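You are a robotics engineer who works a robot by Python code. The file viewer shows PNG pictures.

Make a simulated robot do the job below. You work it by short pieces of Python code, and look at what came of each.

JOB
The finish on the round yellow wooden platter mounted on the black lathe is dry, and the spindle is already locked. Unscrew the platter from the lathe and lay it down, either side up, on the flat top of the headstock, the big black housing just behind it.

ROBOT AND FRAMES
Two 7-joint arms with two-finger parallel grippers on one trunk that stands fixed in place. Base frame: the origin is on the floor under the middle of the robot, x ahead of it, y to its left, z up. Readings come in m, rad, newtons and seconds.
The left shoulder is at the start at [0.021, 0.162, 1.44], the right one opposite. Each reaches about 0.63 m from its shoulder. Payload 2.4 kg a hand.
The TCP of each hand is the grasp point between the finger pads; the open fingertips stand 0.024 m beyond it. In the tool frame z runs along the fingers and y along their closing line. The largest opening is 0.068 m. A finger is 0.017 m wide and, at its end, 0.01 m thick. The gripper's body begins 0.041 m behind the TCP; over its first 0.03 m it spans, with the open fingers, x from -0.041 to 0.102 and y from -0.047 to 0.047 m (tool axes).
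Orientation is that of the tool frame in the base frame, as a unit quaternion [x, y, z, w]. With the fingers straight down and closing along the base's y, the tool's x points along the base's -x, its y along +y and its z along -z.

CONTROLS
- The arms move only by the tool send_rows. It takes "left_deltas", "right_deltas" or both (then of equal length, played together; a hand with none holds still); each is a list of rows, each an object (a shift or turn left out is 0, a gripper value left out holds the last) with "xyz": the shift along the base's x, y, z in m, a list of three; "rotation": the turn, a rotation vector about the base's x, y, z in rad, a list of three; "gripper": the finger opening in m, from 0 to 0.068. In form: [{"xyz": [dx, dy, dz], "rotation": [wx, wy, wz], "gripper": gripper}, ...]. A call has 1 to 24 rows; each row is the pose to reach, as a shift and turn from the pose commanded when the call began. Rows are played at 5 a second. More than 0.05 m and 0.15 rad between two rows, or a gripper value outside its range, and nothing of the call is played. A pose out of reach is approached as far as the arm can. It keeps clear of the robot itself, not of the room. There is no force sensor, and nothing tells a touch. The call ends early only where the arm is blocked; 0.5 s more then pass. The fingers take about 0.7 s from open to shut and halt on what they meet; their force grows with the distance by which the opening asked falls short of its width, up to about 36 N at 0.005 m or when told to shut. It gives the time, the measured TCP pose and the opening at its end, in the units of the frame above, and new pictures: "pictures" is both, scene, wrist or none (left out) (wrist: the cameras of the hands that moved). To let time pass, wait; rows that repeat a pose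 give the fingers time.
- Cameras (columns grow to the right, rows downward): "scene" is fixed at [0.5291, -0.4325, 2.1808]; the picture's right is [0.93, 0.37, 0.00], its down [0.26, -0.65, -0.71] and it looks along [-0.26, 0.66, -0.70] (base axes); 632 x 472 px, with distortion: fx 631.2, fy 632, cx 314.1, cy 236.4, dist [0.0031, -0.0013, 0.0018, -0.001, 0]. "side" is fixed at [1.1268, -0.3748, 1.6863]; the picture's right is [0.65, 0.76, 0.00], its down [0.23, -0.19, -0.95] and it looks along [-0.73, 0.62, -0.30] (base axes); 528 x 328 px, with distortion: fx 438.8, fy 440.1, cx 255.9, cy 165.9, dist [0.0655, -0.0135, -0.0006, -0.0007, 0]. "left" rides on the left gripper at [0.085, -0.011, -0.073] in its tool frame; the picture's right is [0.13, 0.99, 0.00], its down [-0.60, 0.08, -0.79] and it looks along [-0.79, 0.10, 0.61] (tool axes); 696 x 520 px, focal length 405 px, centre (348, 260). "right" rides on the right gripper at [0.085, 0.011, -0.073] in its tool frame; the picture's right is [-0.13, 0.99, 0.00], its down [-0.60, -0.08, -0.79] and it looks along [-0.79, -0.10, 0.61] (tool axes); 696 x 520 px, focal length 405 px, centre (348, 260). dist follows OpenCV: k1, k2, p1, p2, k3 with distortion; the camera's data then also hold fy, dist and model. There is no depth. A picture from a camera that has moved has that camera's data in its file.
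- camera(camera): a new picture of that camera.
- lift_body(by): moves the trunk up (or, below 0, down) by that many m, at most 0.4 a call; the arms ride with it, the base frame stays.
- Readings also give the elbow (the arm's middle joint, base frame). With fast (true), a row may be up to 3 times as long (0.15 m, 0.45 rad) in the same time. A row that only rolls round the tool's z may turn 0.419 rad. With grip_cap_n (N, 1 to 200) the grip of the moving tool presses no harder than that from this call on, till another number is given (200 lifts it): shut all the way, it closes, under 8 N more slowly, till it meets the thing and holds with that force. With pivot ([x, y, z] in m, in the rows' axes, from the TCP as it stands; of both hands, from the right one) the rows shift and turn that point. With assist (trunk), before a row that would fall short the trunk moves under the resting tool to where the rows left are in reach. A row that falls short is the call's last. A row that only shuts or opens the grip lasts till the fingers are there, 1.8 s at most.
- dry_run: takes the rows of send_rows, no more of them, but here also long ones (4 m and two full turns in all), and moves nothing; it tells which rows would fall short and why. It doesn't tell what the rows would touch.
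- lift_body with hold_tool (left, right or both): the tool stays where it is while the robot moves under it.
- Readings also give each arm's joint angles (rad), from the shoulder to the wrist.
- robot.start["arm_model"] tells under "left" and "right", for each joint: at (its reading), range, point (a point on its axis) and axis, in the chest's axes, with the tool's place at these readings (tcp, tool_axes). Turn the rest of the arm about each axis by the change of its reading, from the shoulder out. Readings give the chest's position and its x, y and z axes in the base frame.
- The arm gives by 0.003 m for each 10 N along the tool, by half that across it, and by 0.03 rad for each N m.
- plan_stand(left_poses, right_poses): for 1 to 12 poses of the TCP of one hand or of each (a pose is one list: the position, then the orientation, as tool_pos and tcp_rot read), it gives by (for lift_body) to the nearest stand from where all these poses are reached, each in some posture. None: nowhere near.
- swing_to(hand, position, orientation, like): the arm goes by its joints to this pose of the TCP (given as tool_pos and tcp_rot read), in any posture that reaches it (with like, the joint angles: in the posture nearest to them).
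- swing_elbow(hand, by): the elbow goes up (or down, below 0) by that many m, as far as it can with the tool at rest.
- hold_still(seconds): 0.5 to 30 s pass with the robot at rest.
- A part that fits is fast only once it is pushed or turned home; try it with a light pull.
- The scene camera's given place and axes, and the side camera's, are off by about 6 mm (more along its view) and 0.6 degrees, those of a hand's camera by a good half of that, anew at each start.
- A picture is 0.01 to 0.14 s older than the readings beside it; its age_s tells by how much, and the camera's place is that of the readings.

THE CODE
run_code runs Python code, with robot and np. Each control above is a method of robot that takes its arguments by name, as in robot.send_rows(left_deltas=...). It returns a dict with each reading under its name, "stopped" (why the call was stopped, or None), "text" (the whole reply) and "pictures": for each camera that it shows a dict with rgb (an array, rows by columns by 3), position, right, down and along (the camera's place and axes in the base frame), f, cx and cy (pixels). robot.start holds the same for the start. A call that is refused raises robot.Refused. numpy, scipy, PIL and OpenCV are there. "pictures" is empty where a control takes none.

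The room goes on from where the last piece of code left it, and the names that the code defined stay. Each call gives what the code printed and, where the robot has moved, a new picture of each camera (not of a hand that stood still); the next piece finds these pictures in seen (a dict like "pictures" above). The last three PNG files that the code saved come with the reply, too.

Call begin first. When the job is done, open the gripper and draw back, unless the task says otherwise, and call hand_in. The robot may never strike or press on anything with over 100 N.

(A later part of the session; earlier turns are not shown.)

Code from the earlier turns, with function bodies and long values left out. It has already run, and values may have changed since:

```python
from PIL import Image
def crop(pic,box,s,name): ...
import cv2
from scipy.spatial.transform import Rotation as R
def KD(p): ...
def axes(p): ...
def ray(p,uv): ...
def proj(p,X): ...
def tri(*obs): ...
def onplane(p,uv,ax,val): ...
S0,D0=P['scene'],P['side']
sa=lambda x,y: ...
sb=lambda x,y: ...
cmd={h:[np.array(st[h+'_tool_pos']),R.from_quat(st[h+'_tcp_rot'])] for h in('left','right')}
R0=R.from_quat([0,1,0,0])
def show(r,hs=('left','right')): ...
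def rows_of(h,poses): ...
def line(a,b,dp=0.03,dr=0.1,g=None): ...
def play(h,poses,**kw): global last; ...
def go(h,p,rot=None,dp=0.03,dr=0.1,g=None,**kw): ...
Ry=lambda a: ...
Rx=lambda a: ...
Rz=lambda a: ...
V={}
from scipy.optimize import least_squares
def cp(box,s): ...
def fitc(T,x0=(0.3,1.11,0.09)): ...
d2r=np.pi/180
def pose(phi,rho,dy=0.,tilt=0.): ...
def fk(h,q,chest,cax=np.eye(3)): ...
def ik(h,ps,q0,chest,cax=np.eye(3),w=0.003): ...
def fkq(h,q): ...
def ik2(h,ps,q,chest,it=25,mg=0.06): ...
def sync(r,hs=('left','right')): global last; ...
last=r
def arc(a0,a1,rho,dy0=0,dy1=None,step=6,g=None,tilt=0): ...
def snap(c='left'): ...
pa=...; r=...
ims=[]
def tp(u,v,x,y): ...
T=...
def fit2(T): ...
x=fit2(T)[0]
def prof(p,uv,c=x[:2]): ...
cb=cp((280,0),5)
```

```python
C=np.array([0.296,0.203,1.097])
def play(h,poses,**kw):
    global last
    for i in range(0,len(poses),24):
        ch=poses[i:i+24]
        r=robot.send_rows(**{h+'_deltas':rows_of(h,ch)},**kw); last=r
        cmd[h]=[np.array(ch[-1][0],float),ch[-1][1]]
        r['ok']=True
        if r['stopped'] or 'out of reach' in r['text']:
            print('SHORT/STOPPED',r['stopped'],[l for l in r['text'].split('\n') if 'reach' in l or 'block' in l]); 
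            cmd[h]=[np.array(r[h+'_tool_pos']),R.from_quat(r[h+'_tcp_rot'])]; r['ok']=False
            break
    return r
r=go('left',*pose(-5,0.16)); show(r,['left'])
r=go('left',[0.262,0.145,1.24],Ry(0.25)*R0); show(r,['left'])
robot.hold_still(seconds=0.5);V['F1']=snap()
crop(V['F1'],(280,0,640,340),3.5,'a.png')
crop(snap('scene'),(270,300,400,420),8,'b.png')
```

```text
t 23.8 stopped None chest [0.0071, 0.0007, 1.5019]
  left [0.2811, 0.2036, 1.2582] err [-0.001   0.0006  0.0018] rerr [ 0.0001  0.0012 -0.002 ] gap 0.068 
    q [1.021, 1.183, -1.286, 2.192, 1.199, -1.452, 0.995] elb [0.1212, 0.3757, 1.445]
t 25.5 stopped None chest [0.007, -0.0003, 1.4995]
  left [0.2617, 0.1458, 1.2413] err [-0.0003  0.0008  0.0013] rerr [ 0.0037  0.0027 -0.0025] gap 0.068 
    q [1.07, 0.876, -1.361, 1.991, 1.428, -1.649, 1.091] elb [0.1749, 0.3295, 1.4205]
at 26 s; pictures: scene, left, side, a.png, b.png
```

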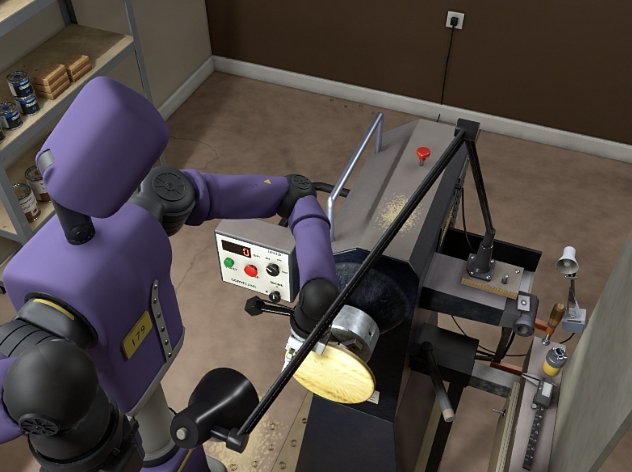

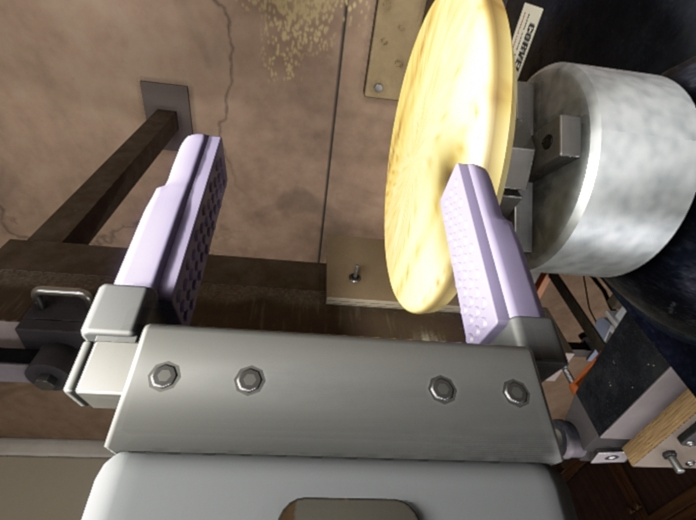

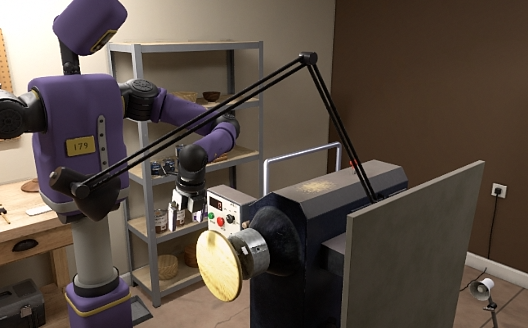

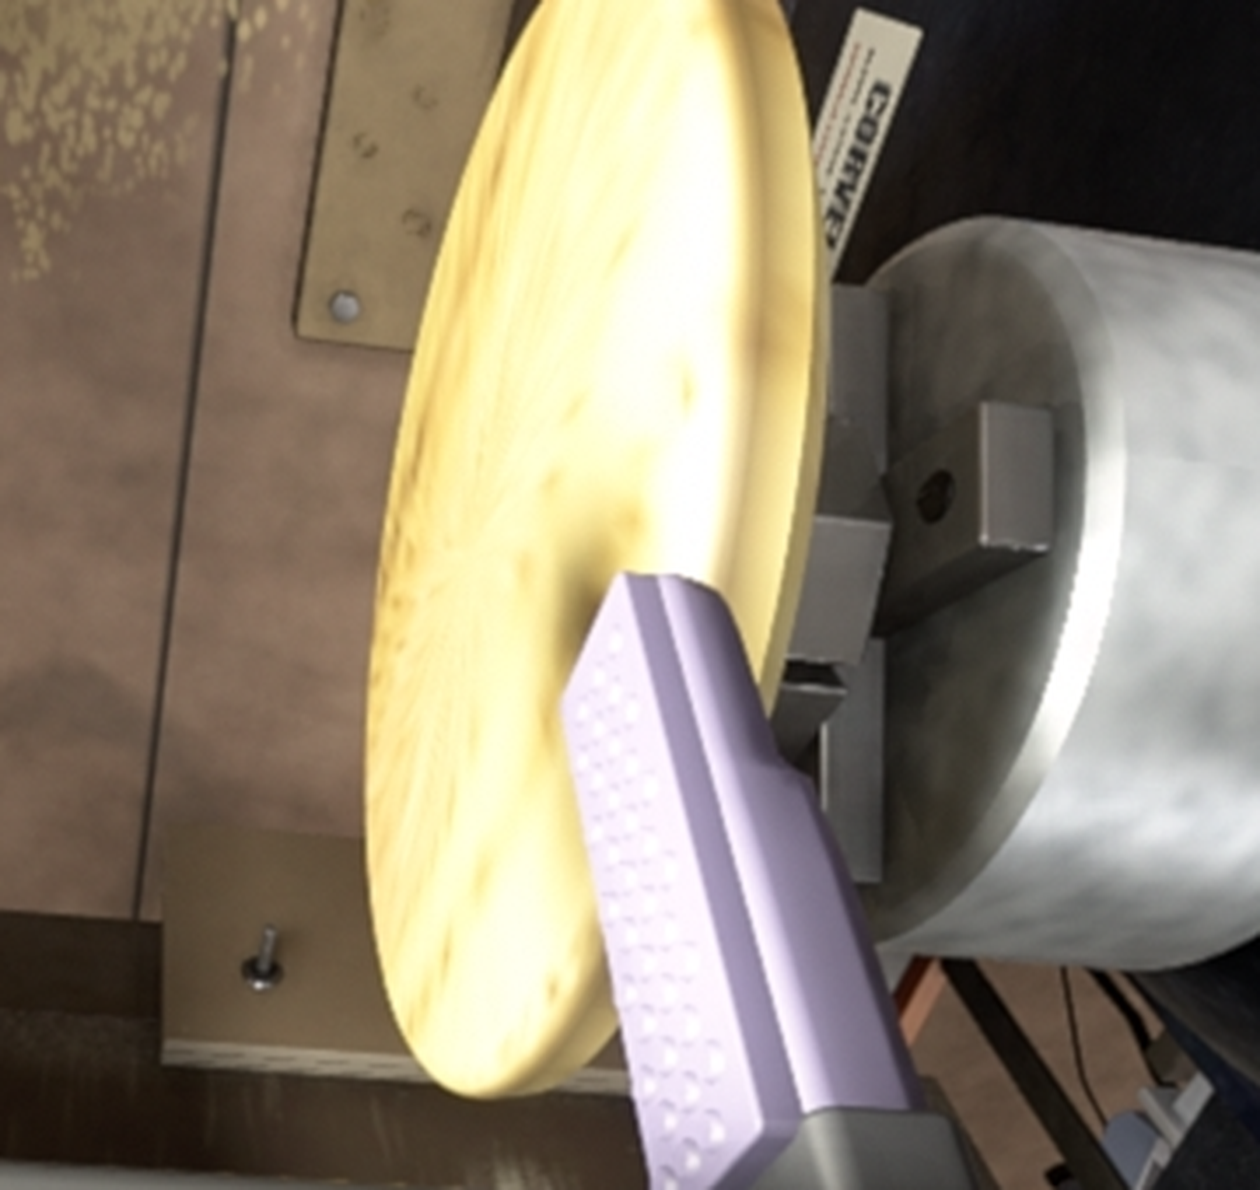

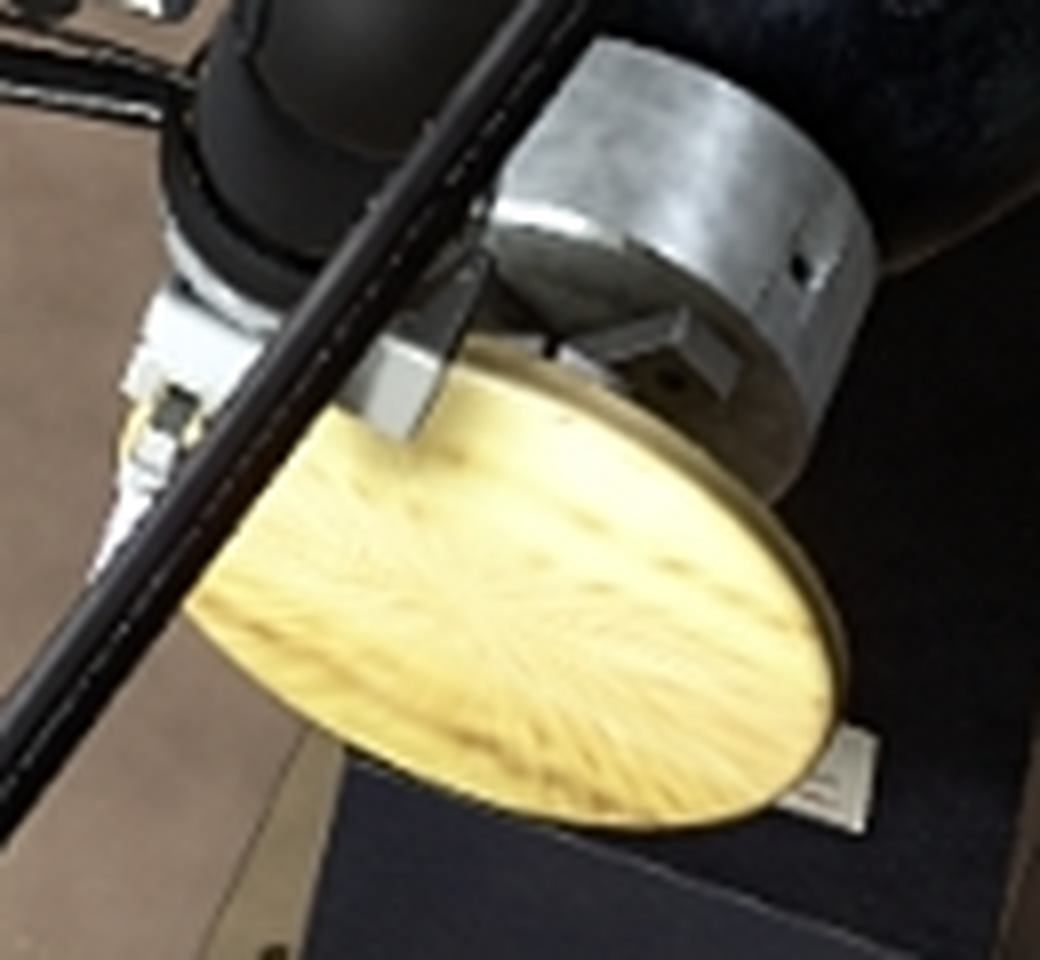

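```python
cf=cp((280,0),3.5)
print(prof(V['F1'],cf(455,575),C[[0,2]]))
def circ(r_,y,c=None,n=120):
    c=C if c is None else c
    t=np.linspace(0,2*np.pi,n);return np.c_[c[0]+r_*np.cos(t),np.full(n,y),c[2]+r_*np.sin(t)]
def overlay(p,curves,box,s,name=None):
    im=np.array(Image.fromarray(p['rgb']).crop(box).resize((int((box[2]-box[0])*s),int((box[3]-box[1])*s)),Image.LANCZOS))
    for cv,col in curves:
        uv=(proj(p,cv)+.5-box[:2])*s-.5
        for u in uv: 
            if abs(u).max()<1e4: cv2.circle(im,tuple(int(round(a)) for a in u),1,col,-1)
    if name: Image.fromarray(im).save(name)
    return im
cs=[(circ(.095,.2025),(255,0,0)),(circ(.088,.1955),(0,0,255)),(circ(.0938,.2104),(0,160,0)),(circ(.033,.2426),(255,0,255)),(circ(.063,.2755),(0,255,255)),(circ(.002,.1955),(0,0,255))]
overlay(V['F1'],cs,(280,0,640,340),3.5,'a.png');overlay(V['L2'],cs,(200,0,560,340),3.5,'b.png');
```

```text
(np.float64(0.004), np.float64(0.194))
at 26 s; pictures: a.png, b.png
```

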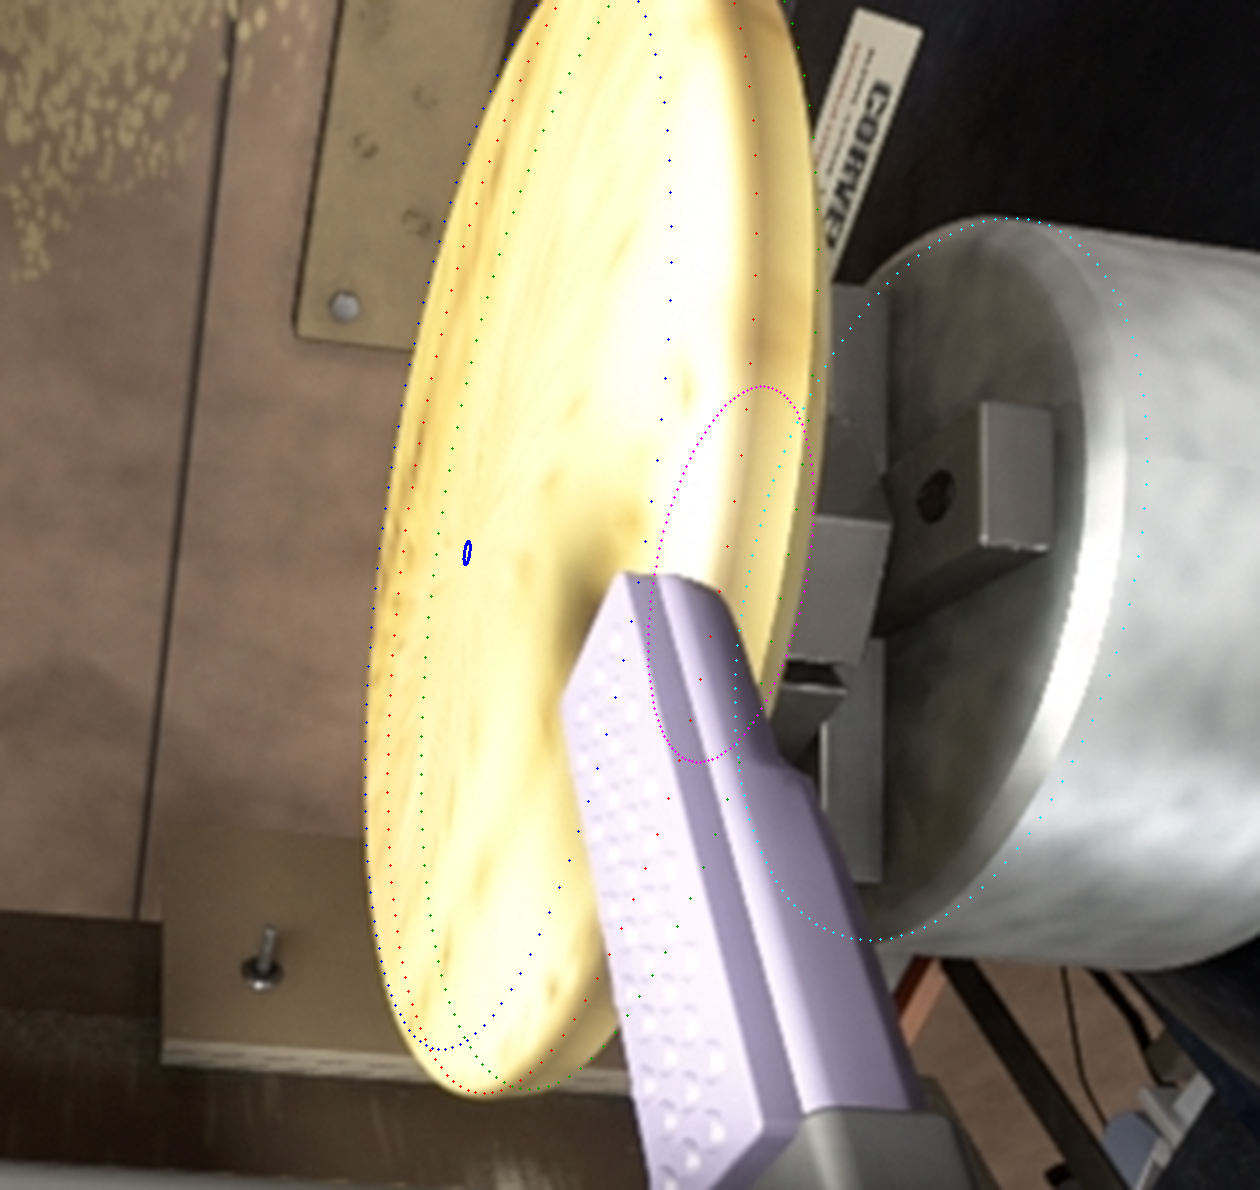

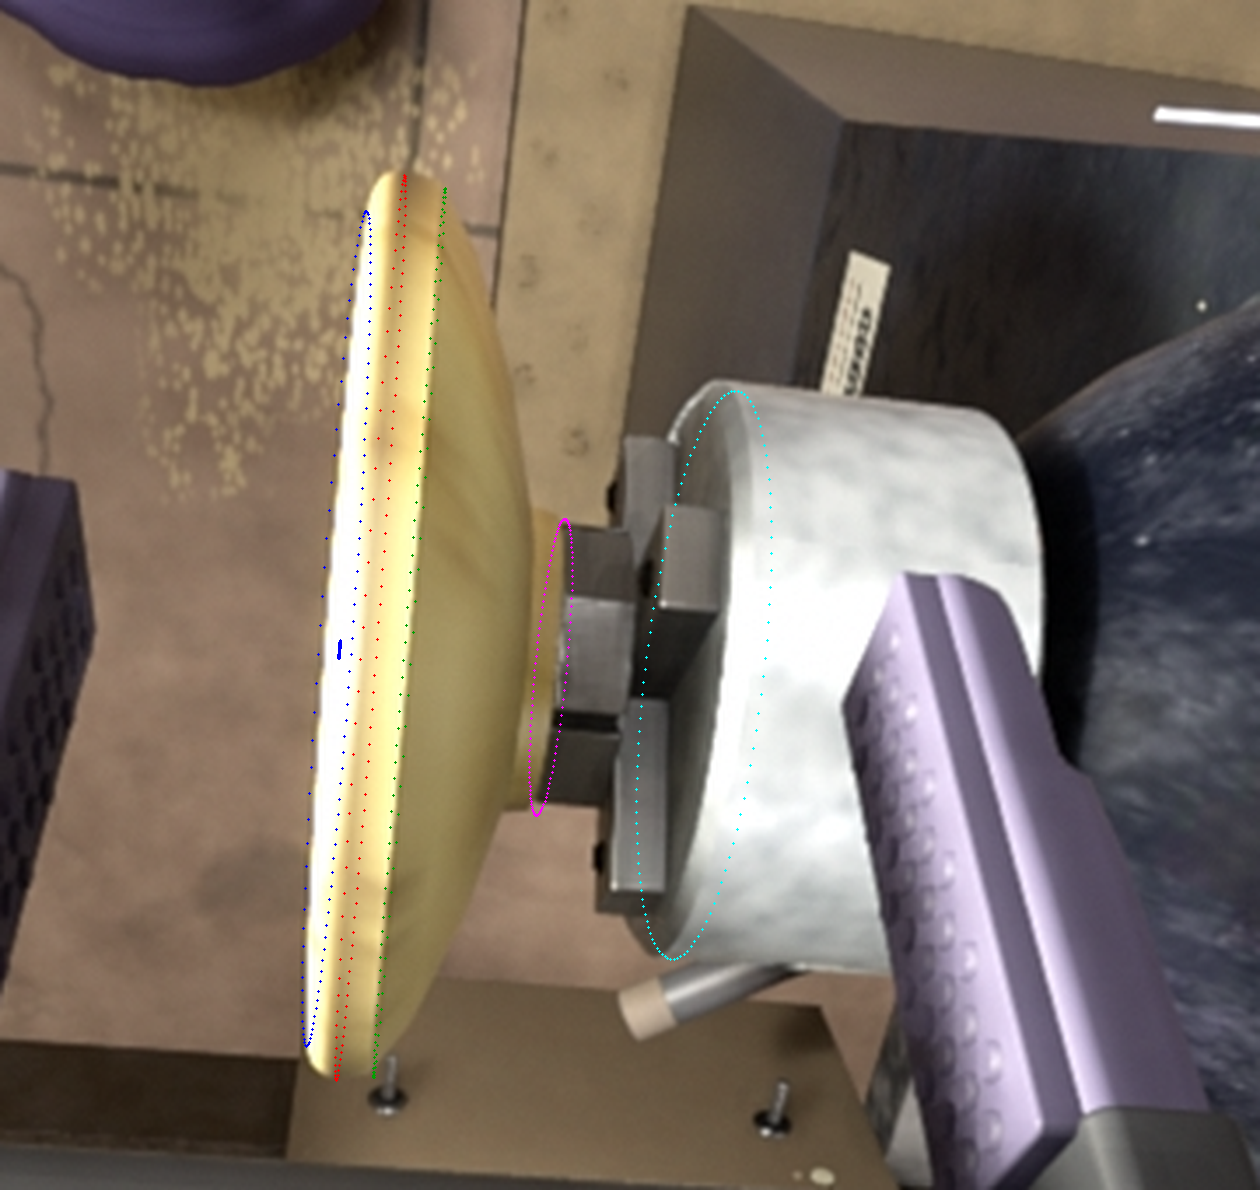

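```python
r=last;p=V['F1']
Rt=R.from_quat(r['left_tcp_rot']);Pt=np.array(r['left_tool_pos'])
for sx in(1,-1):
  for sy in(-1,1):
    print(sx,sy,proj(p,Pt+Rt.apply([sx*.0085,sy*.034,.024])),proj(p,Pt+Rt.apply([sx*.0085,sy*.034,-.02])))
Image.fromarray(np.hstack([np.array(Image.fromarray(V['A22']['rgb']).crop(b).resize((600,600),Image.BICUBIC)) for b in[(160,120,260,220),(420,120,520,220)]])).save('a.png')
C[1]=0.212
r=go('left',*pose(0,0.15),g=0.058); 
r=play('left',arc(0,25,0.14)); 
r=go('left',*pose(25,0.105),dp=0.015); show(r,['left'])
```

```text
1 -1 [[236.2837 148.9074]] [[202.7573 272.6893]]
1 1 [[462.8682 173.012 ]] [[494.1514 294.6153]]
-1 -1 [[240.9004 192.1524]] [[212.896  311.1201]]
-1 1 [[445.1706 211.7277]] [[468.3817 327.9853]]
t 30.8 stopped None chest [0.0061, -0.0, 1.4981]
  left [0.3387, 0.2114, 1.1932] err [-0.0017 -0.0006  0.001 ] rerr [0.0004 0.0032 0.002 ] gap 0.058 
    q [1.084, 0.651, -1.361, 1.126, 1.456, -1.71, 0.464] elb [0.2038, 0.2854, 1.4063]
at 31 s; pictures: scene, left, side, a.png
```

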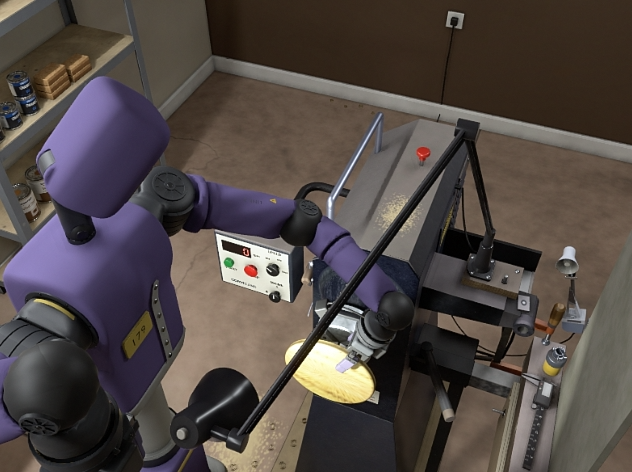

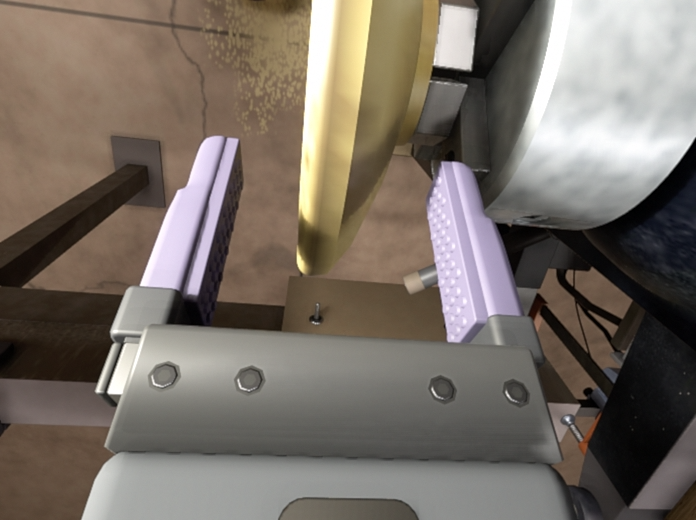

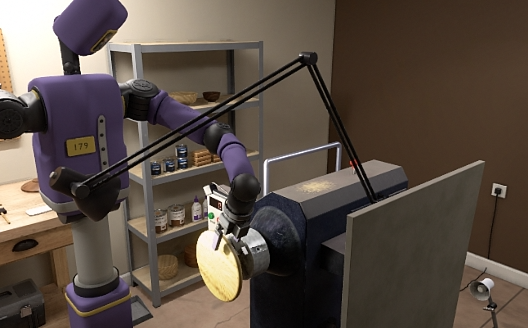

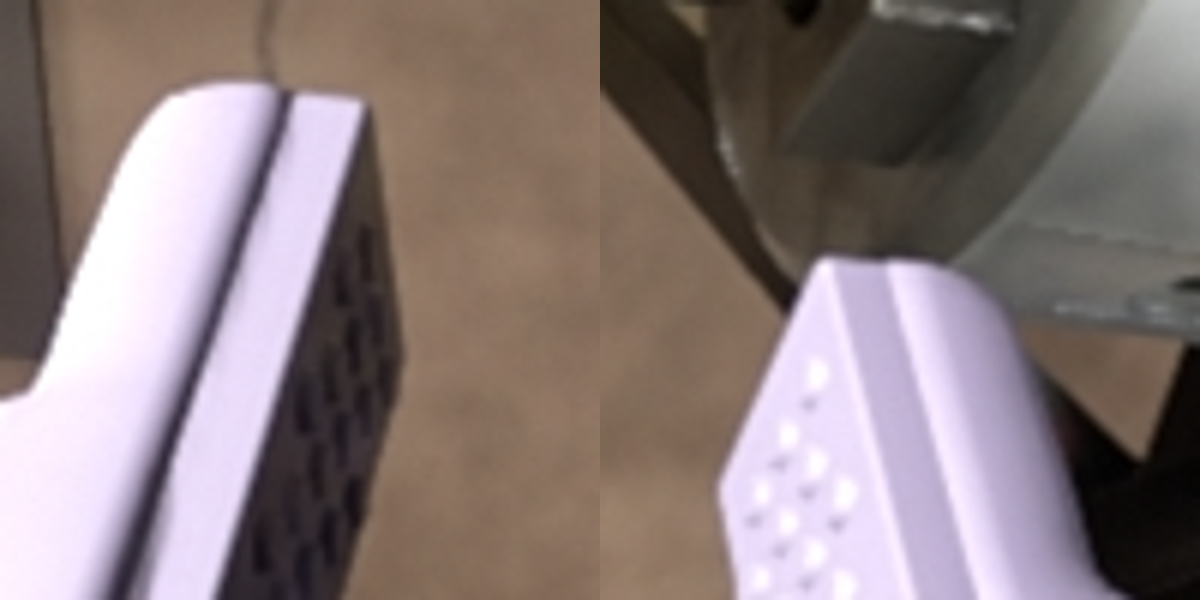

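```python
C[1]=0.2145
r=go('left',*pose(25,0.080),dp=0.01,g=0.056); show(r,['left'])
V['G0open']=snap()
r=play('left',[tuple(cmd['left'])+(0.0,)],grip_cap_n=10); show(r,['left'])
V['G0soft']=snap()
Image.fromarray(np.hstack([V[k]['rgb'][:340,140:580] for k in('G0open','G0soft')])).resize((1760,680),Image.LANCZOS).save('a.png')
```

```text
t 31.9 stopped None chest [0.0061, -0.0001, 1.4981]
  left [0.328, 0.215, 1.1711] err [-0.0018  0.0005  0.0016] rerr [0.0024 0.0051 0.0015] gap 0.0559 
    q [1.028, 0.658, -1.37, 1.126, 1.435, -1.656, 0.456] elb [0.1993, 0.2896, 1.3957]
t 34.3 stopped None chest [0.0054, -0.0005, 1.4982]
  left [0.3304, 0.2162, 1.1717] err [0.0006 0.0017 0.0022] rerr [0.0063 0.0051 0.0007] gap 0.0319 
    q [1.028, 0.658, -1.368, 1.126, 1.431, -1.66, 0.457] elb [0.1977, 0.288, 1.4005]
at 34 s; pictures: scene, left, side, a.png
```

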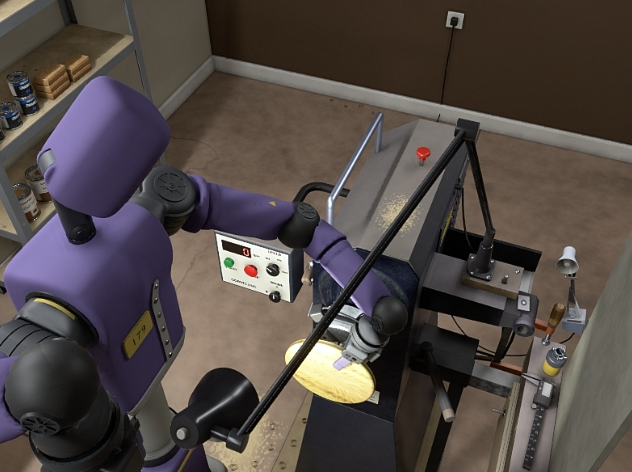

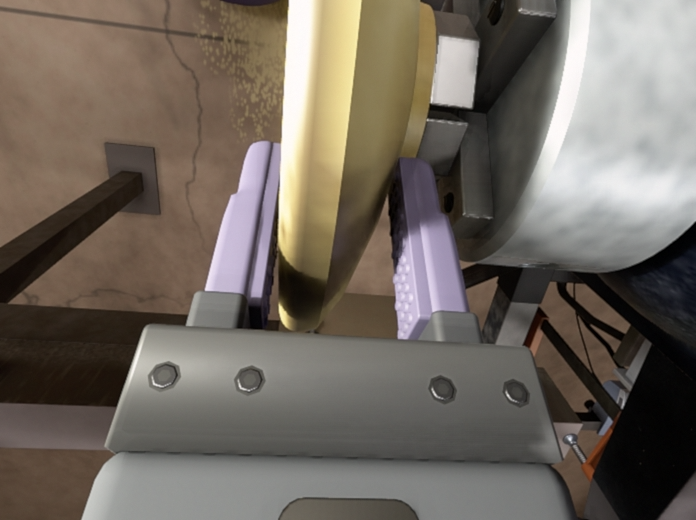

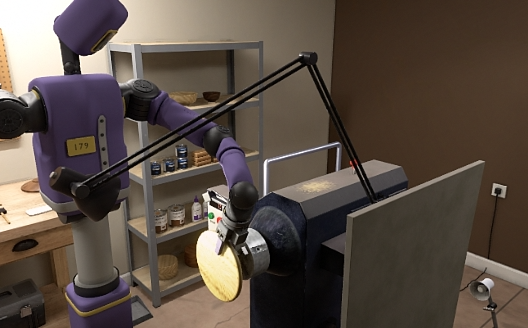

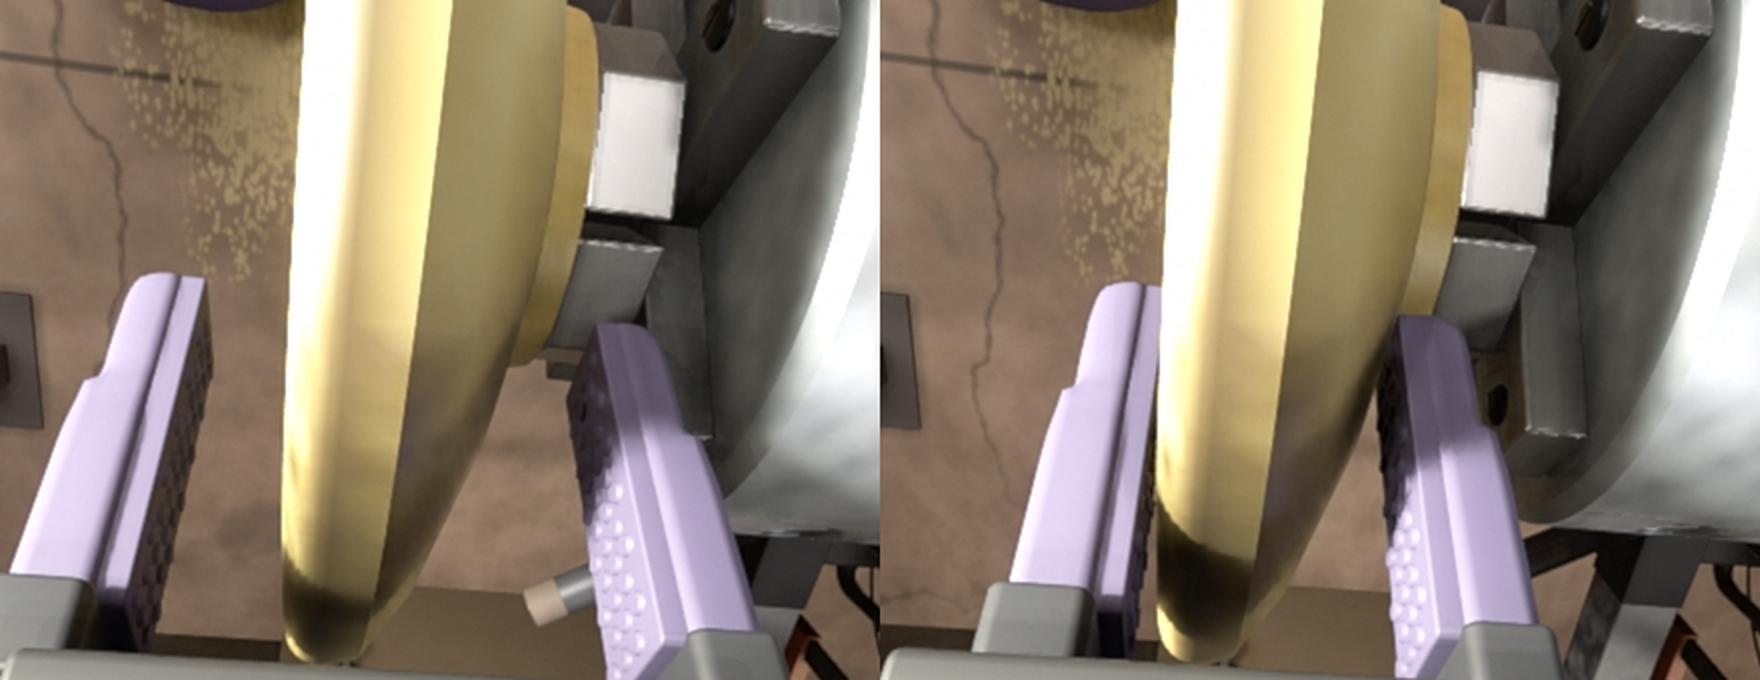

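```python
C[1]=0.215
r=play('left',[pose(25,0.08)+(0.0,)]*3,grip_cap_n=200); show(r,['left'])
V['G0']=snap(); S_a=snap('scene')
r=play('left',arc(25,5,0.08,step=2.5)); show(r,['left'])
V['G1']=snap(); S_b=snap('scene')
def pair(ks,name='a.png',box=(140,0,580,340),s=2):
    im=np.hstack([(V[k] if isinstance(k,str) else k)['rgb'][box[1]:box[3],box[0]:box[2]] for k in ks])
    Image.fromarray(im).resize((int(im.shape[1]*s),int(im.shape[0]*s)),Image.LANCZOS).save(name)
pair(['G0','G1']); pair([S_a,S_b],'b.png',(270,300,400,420),6)
```

```text
t 35.2 stopped None chest [0.0045, -0.0012, 1.499]
  left [0.3304, 0.216, 1.1718] err [0.0006 0.001  0.0023] rerr [ 0.0141  0.0032 -0.0011] gap 0.0317 
    q [1.031, 0.651, -1.372, 1.114, 1.426, -1.66, 0.452] elb [0.197, 0.2867, 1.3959]
t 37.3 stopped None chest [0.014, -0.0013, 1.4988]
  left [0.3082, 0.2148, 1.1799] err [ 0.0052 -0.0002  0.0032] rerr [ 0.008  -0.0152 -0.0003] gap 0.0302 
    q [0.963, 1.002, -1.401, 1.787, 1.215, -1.353, 0.801] elb [0.145, 0.3486, 1.4186]
at 37 s; pictures: scene, left, side, a.png, b.png
```

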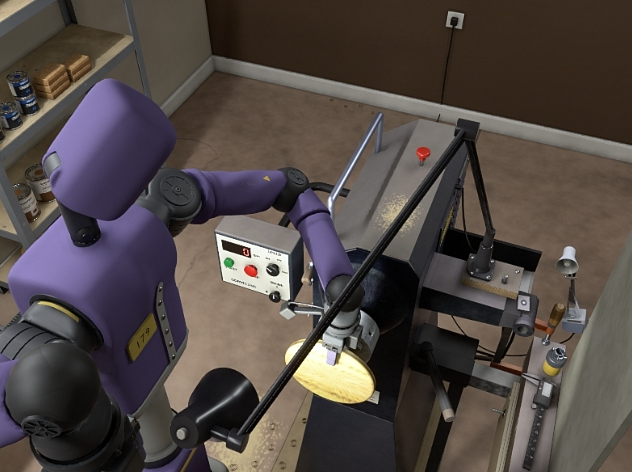

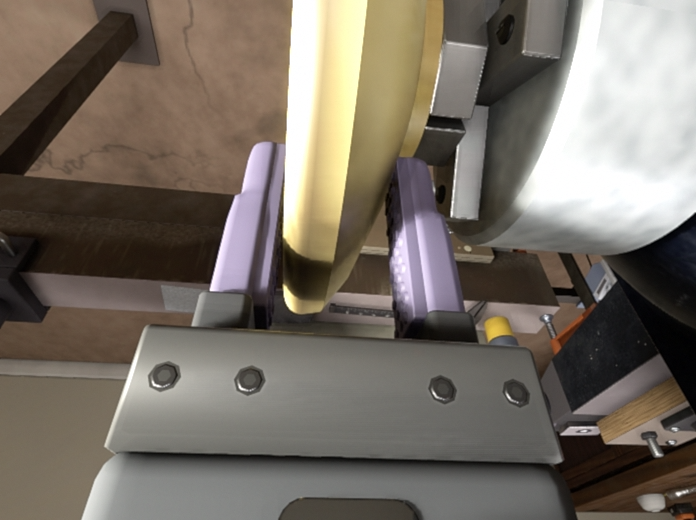

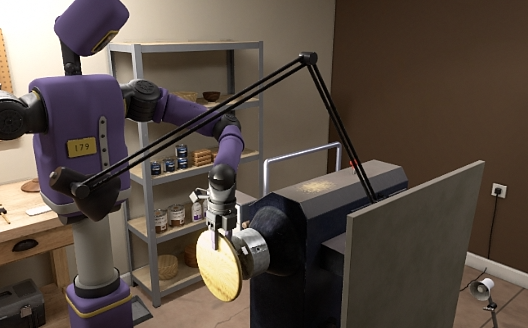

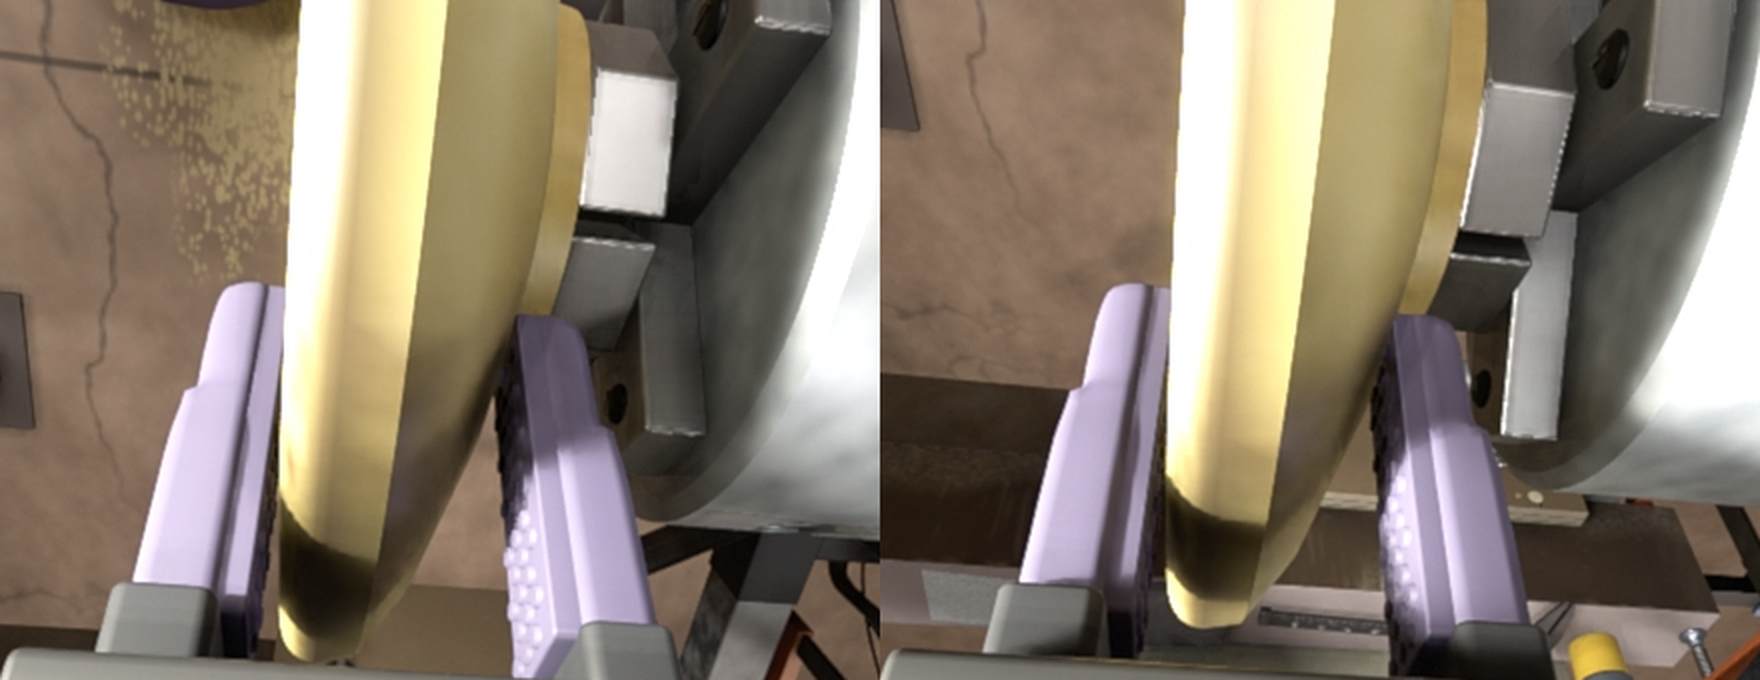

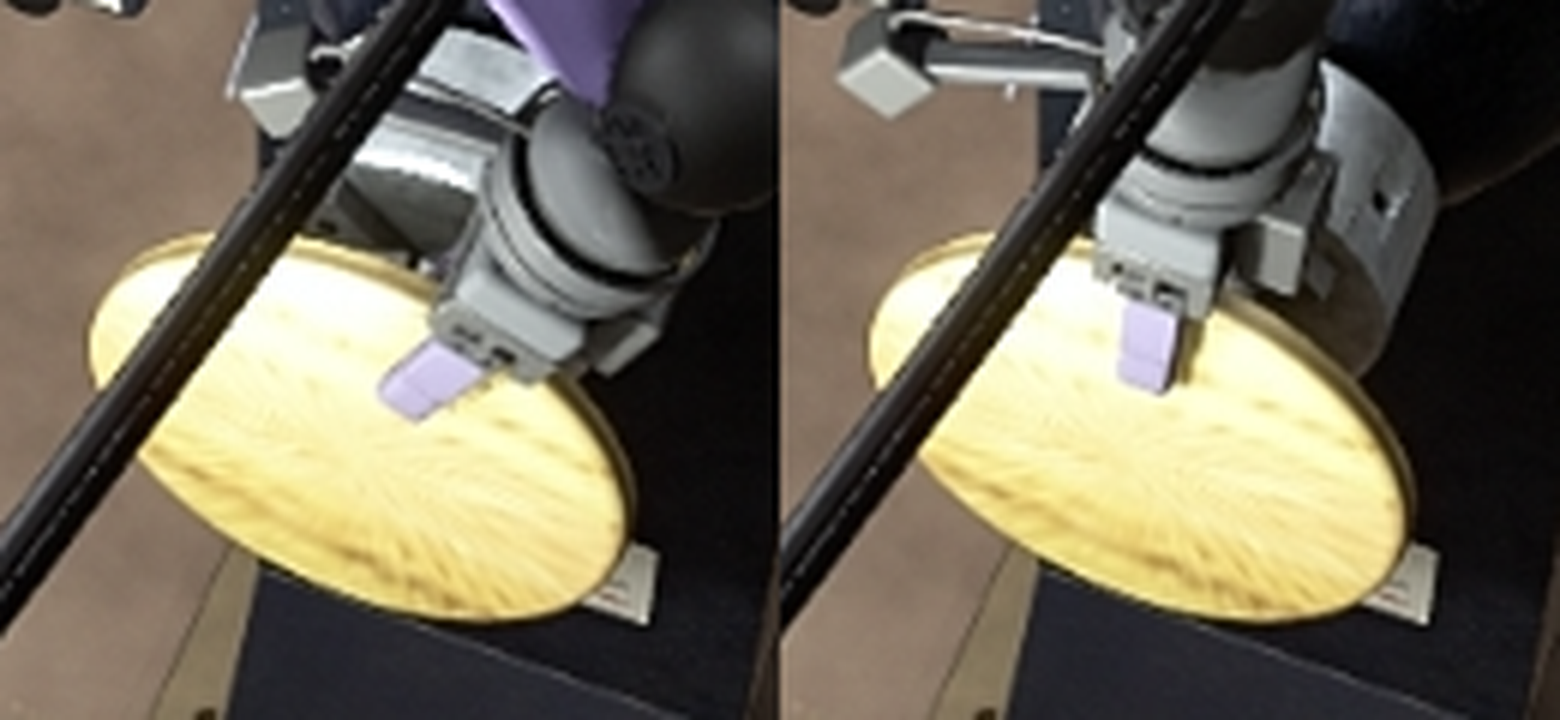

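```python
r=play('left',[pose(8,0.08)+(0.0,),pose(8,0.08)+(0.056,),pose(8,0.08)+(0.056,)]); show(r,['left'])
r=robot.hold_still(seconds=0.5); show(r,['left'])
S_c=snap('scene')
# rectify face in scene picture: calibrate its centre offset from the outline
def face(p,y=0.198,off=(0,0),n=400,ext=0.11):
    g=np.linspace(-ext,ext,n);X,Z=np.meshgrid(g,-g)
    uv=proj(p,np.c_[C[0]+X.ravel(),np.full(n*n,y),C[2]+Z.ravel()])+off
    return cv2.remap(p['rgb'],uv[:,0].reshape(n,n).astype('f4'),uv[:,1].reshape(n,n).astype('f4'),cv2.INTER_CUBIC)
print(proj(S0,[C[0],.198,C[2]]),cp((270,300),8)(462,600))
off=np.array(cp((270,300),8)(462,600))-proj(S0,[C[0],.198,C[2]])[0]
def enh(im):
    b=im[...,2].astype(float);b=cv2.GaussianBlur(b,(0,0),2)-cv2.GaussianBlur(b,(0,0),20);return np.clip(128+4*b,0,255).astype('u1')
fs=[face(p,off=off) for p in(S0,S_a,S_c)]
Image.fromarray(np.vstack([np.hstack(fs),np.hstack([np.dstack([enh(f)]*3) for f in fs])])).save('a.png')
```

```text
t 39.4 stopped None chest [0.0053, -0.0001, 1.4977]
  left [0.3068, 0.215, 1.178] err [-0.0003  0.      0.0018] rerr [-0.0036 -0.0016  0.0063] gap 0.0559 
    q [0.977, 0.949, -1.395, 1.679, 1.288, -1.398, 0.735] elb [0.1579, 0.3389, 1.4123]
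t 39.9 stopped None chest [0.0055, -0.0, 1.4977]
  left [0.307, 0.2149, 1.1779] err [-0.0001 -0.0001  0.0017] rerr [-0.0037 -0.0016  0.0043] gap 0.0559 
    q [0.977, 0.949, -1.395, 1.679, 1.288, -1.398, 0.735] elb [0.1568, 0.3427, 1.4109]
[[322.4356 387.2021]] (327.3125, 374.5625)
at 40 s; pictures: scene, left, side, a.png
```

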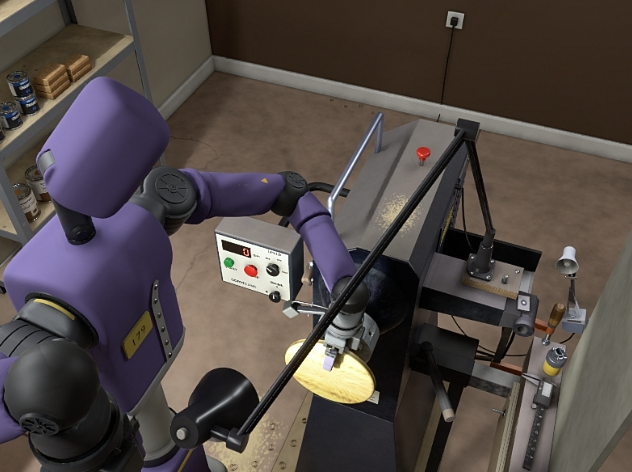

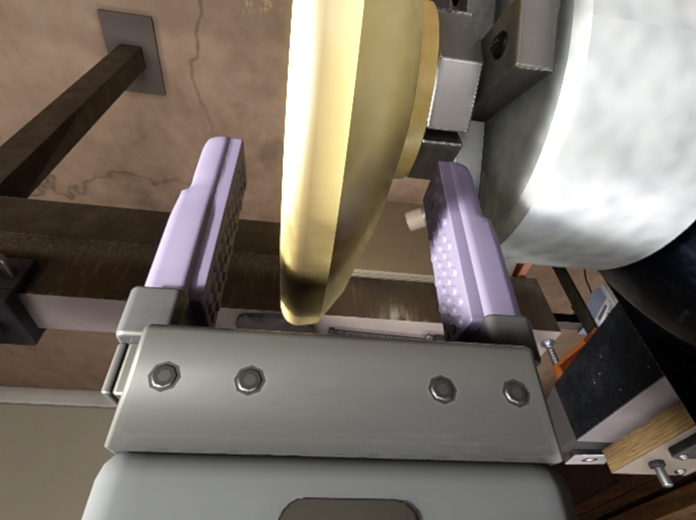

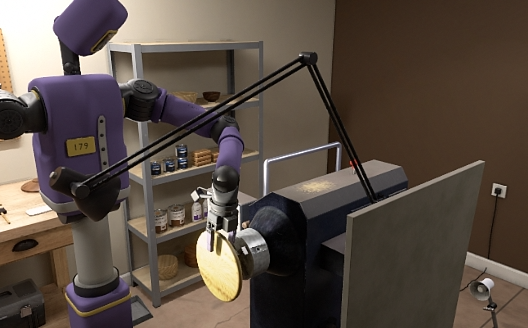

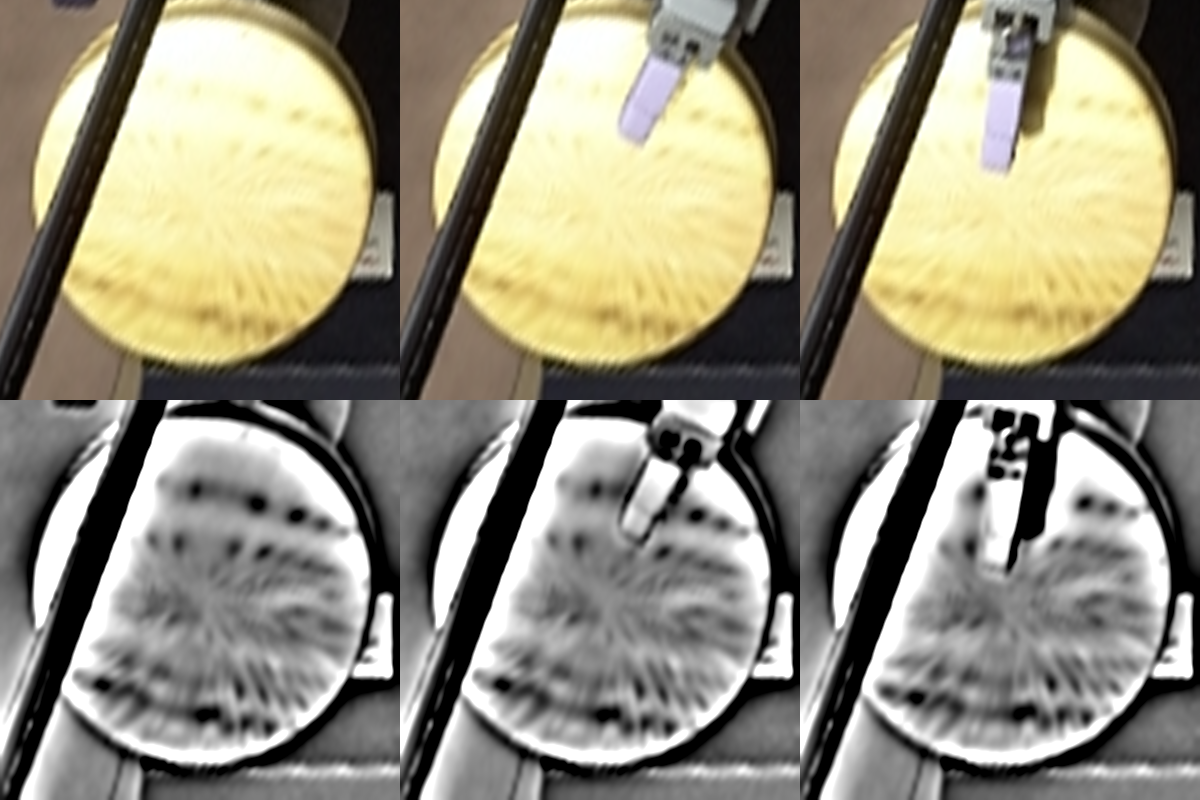

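```python
off2=off+np.array(proj(S0,[C[0]+0.001,.198,C[2]+0.005])[0]-proj(S0,[C[0],.198,C[2]])[0])
def polar(p,y=0.198):
    rr=np.linspace(0.025,0.083,30);th=np.arange(360)*d2r
    Rr,Th=np.meshgrid(rr,th,indexing='ij')
    uv=proj(p,np.c_[C[0]+(Rr*np.sin(Th)).ravel(),np.full(Rr.size,y),C[2]+(Rr*np.cos(Th)).ravel()])+off2
    im=cv2.remap(p['rgb'],uv[:,0].reshape(Rr.shape).astype('f4'),uv[:,1].reshape(Rr.shape).astype('f4'),cv2.INTER_LINEAR).astype(float)
    m=((im[...,0]>200)&(im[...,0]-im[...,2]>25)&(im[...,1]>im[...,2]+15))
    from scipy.ndimage import gaussian_filter as gf, binary_erosion
    m=binary_erosion(np.tile(m,(1,3)),np.ones((3,7)),border_value=1)[:,360:720].astype(float)
    b=im[...,2]
    f=lambda a,s:gf(a*m,s,mode=('nearest','wrap'))/(gf(m,s,mode=('nearest','wrap'))+1e-6)
    return (f(b,(0.7,1.2))-f(b,(4,14)))*m,m
def angle(p,ref,y=0.198,yr=0.198):
    a,ma=polar(ref,yr);b,mb=polar(p,y);sc=[]
    for k in range(360):
        bb=np.roll(b,k,1);mm=ma*np.roll(mb,k,1)
        sc.append((a*bb*mm).sum()/np.sqrt((a*a*mm).sum()*(bb*bb*mm).sum()+1e-9))
    k=int(np.argmax(sc));return k,round(sc[k],2)
print(angle(S_a,S0),angle(S_b,S0),angle(S_c,S0))
pair([S0,S_b,S_c],'a.png',(320,290,400,370),7)
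pair([D0,seen['side']],'b.png',(190,210,290,310),7)
```

```text
(0, np.float64(0.96)) (8, np.float64(0.95)) (8, np.float64(0.95))
at 40 s; pictures: a.png, b.png
```

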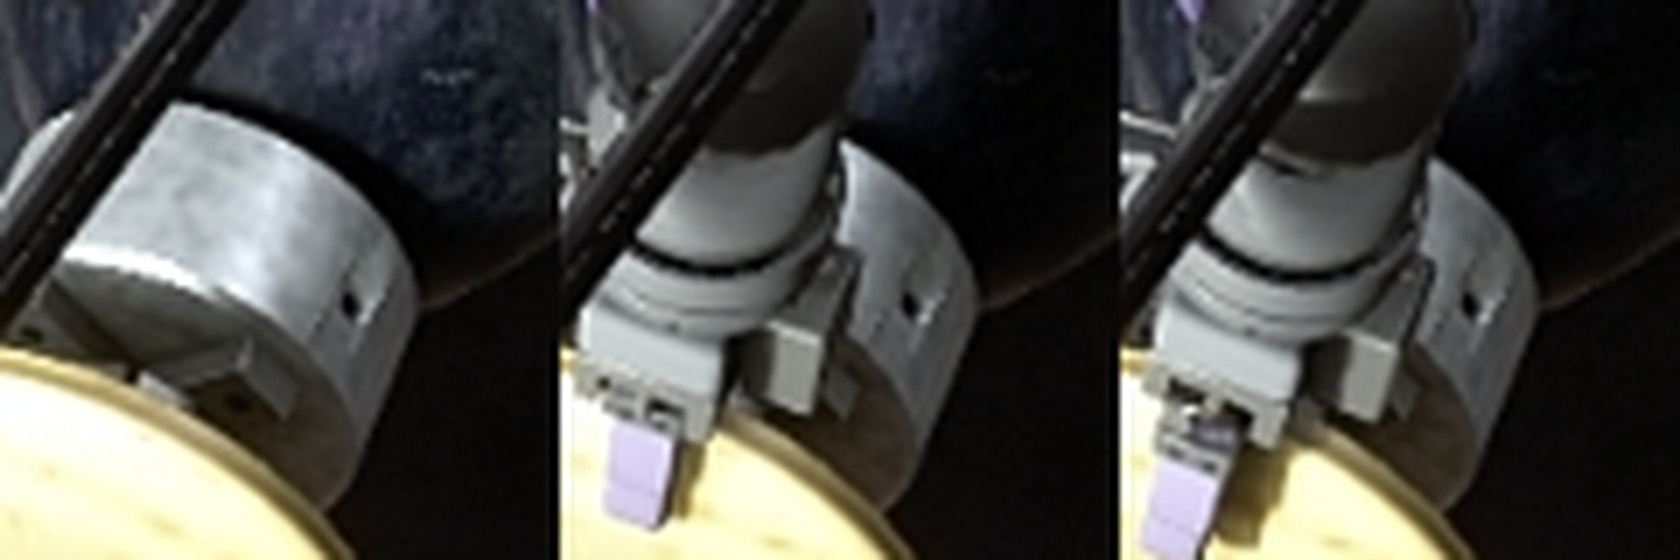

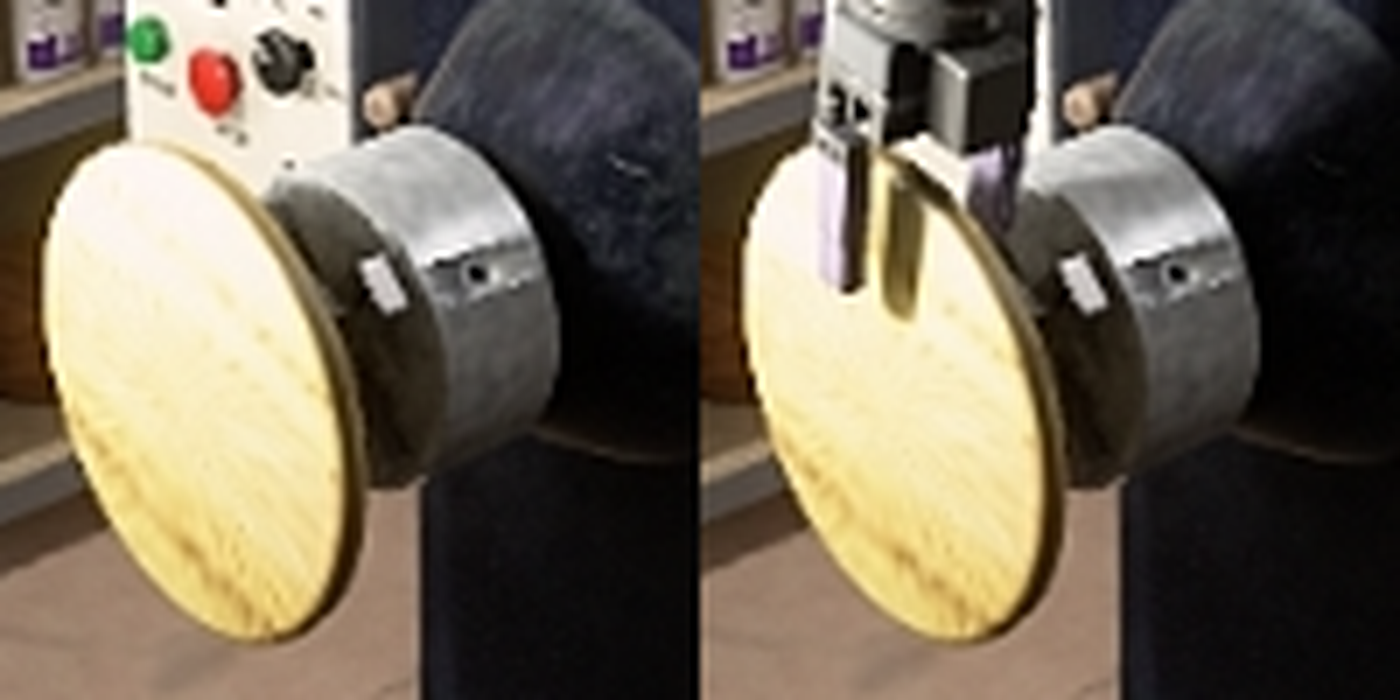

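```python
def brief(r):
    p=np.array(r['left_tool_pos'])-C;e=(R.from_quat(r['left_tcp_rot'])*cmd['left'][1].inv()).as_rotvec()
    print('t %.1f phi %.1f rho %.4f y %.4f'%(r['time'],np.arctan2(p[0],p[2])/d2r,np.hypot(p[0],p[2]),r['left_tool_pos'][1]),'err',np.array(r['left_tool_pos'])-cmd['left'][0],'rerr',e.round(3),'gap',r['left_finger_gap'],'chest',r['chest position'])
C[1]=0.2115
r=go('left',*pose(8,0.092),g=0.052,dp=0.01)
r=play('left',arc(8,28,0.092));brief(r)
r=play('left',[pose(28,0.092)+(0.0,)]*2);brief(r)
pa=28
for a in(22,16,10,4):
    r=play('left',arc(pa,a,0.092,step=2));pa=a;brief(r);print(a,angle(snap('scene'),S0))
```

```text
t 42.6 phi 27.6 rho 0.0934 y 0.2115 err [0.0001 0.     0.0016] rerr [ 0.    -0.002  0.   ] gap 0.0521 chest [0.0059, -0.0005, 1.4981]
t 43.6 phi 28.1 rho 0.0924 y 0.2133 err [0.0003 0.0018 0.0003] rerr [ 0.003  0.004 -0.003] gap 0.0275 chest [0.0059, 0.0008, 1.4979]
t 44.7 phi 25.0 rho 0.0929 y 0.2139 err [ 0.0047  0.0024 -0.0011] rerr [ 0.004 -0.018 -0.001] gap 0.0274 chest [0.0139, 0.0009, 1.4981]
22 (9, np.float64(0.94))
t 45.7 phi 17.2 rho 0.0923 y 0.2132 err [ 0.0019  0.0017 -0.0002] rerr [ 0.004 -0.006  0.001] gap 0.0274 chest [0.0097, 0.0002, 1.4983]
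16 (19, np.float64(0.86))
t 46.7 phi 9.6 rho 0.0923 y 0.2132 err [-0.0006  0.0017  0.0004] rerr [ 0.008 -0.002 -0.005] gap 0.0274 chest [0.0063, 0.0016, 1.4976]
10 (26, np.float64(0.8))
t 47.6 phi 3.4 rho 0.0923 y 0.2136 err [-0.0009  0.0021  0.0003] rerr [ 0.01   0.    -0.002] gap 0.0273 chest [0.006, 0.0014, 1.4976]
4 (32, np.float64(0.75))
at 48 s; pictures: scene, left, side
```

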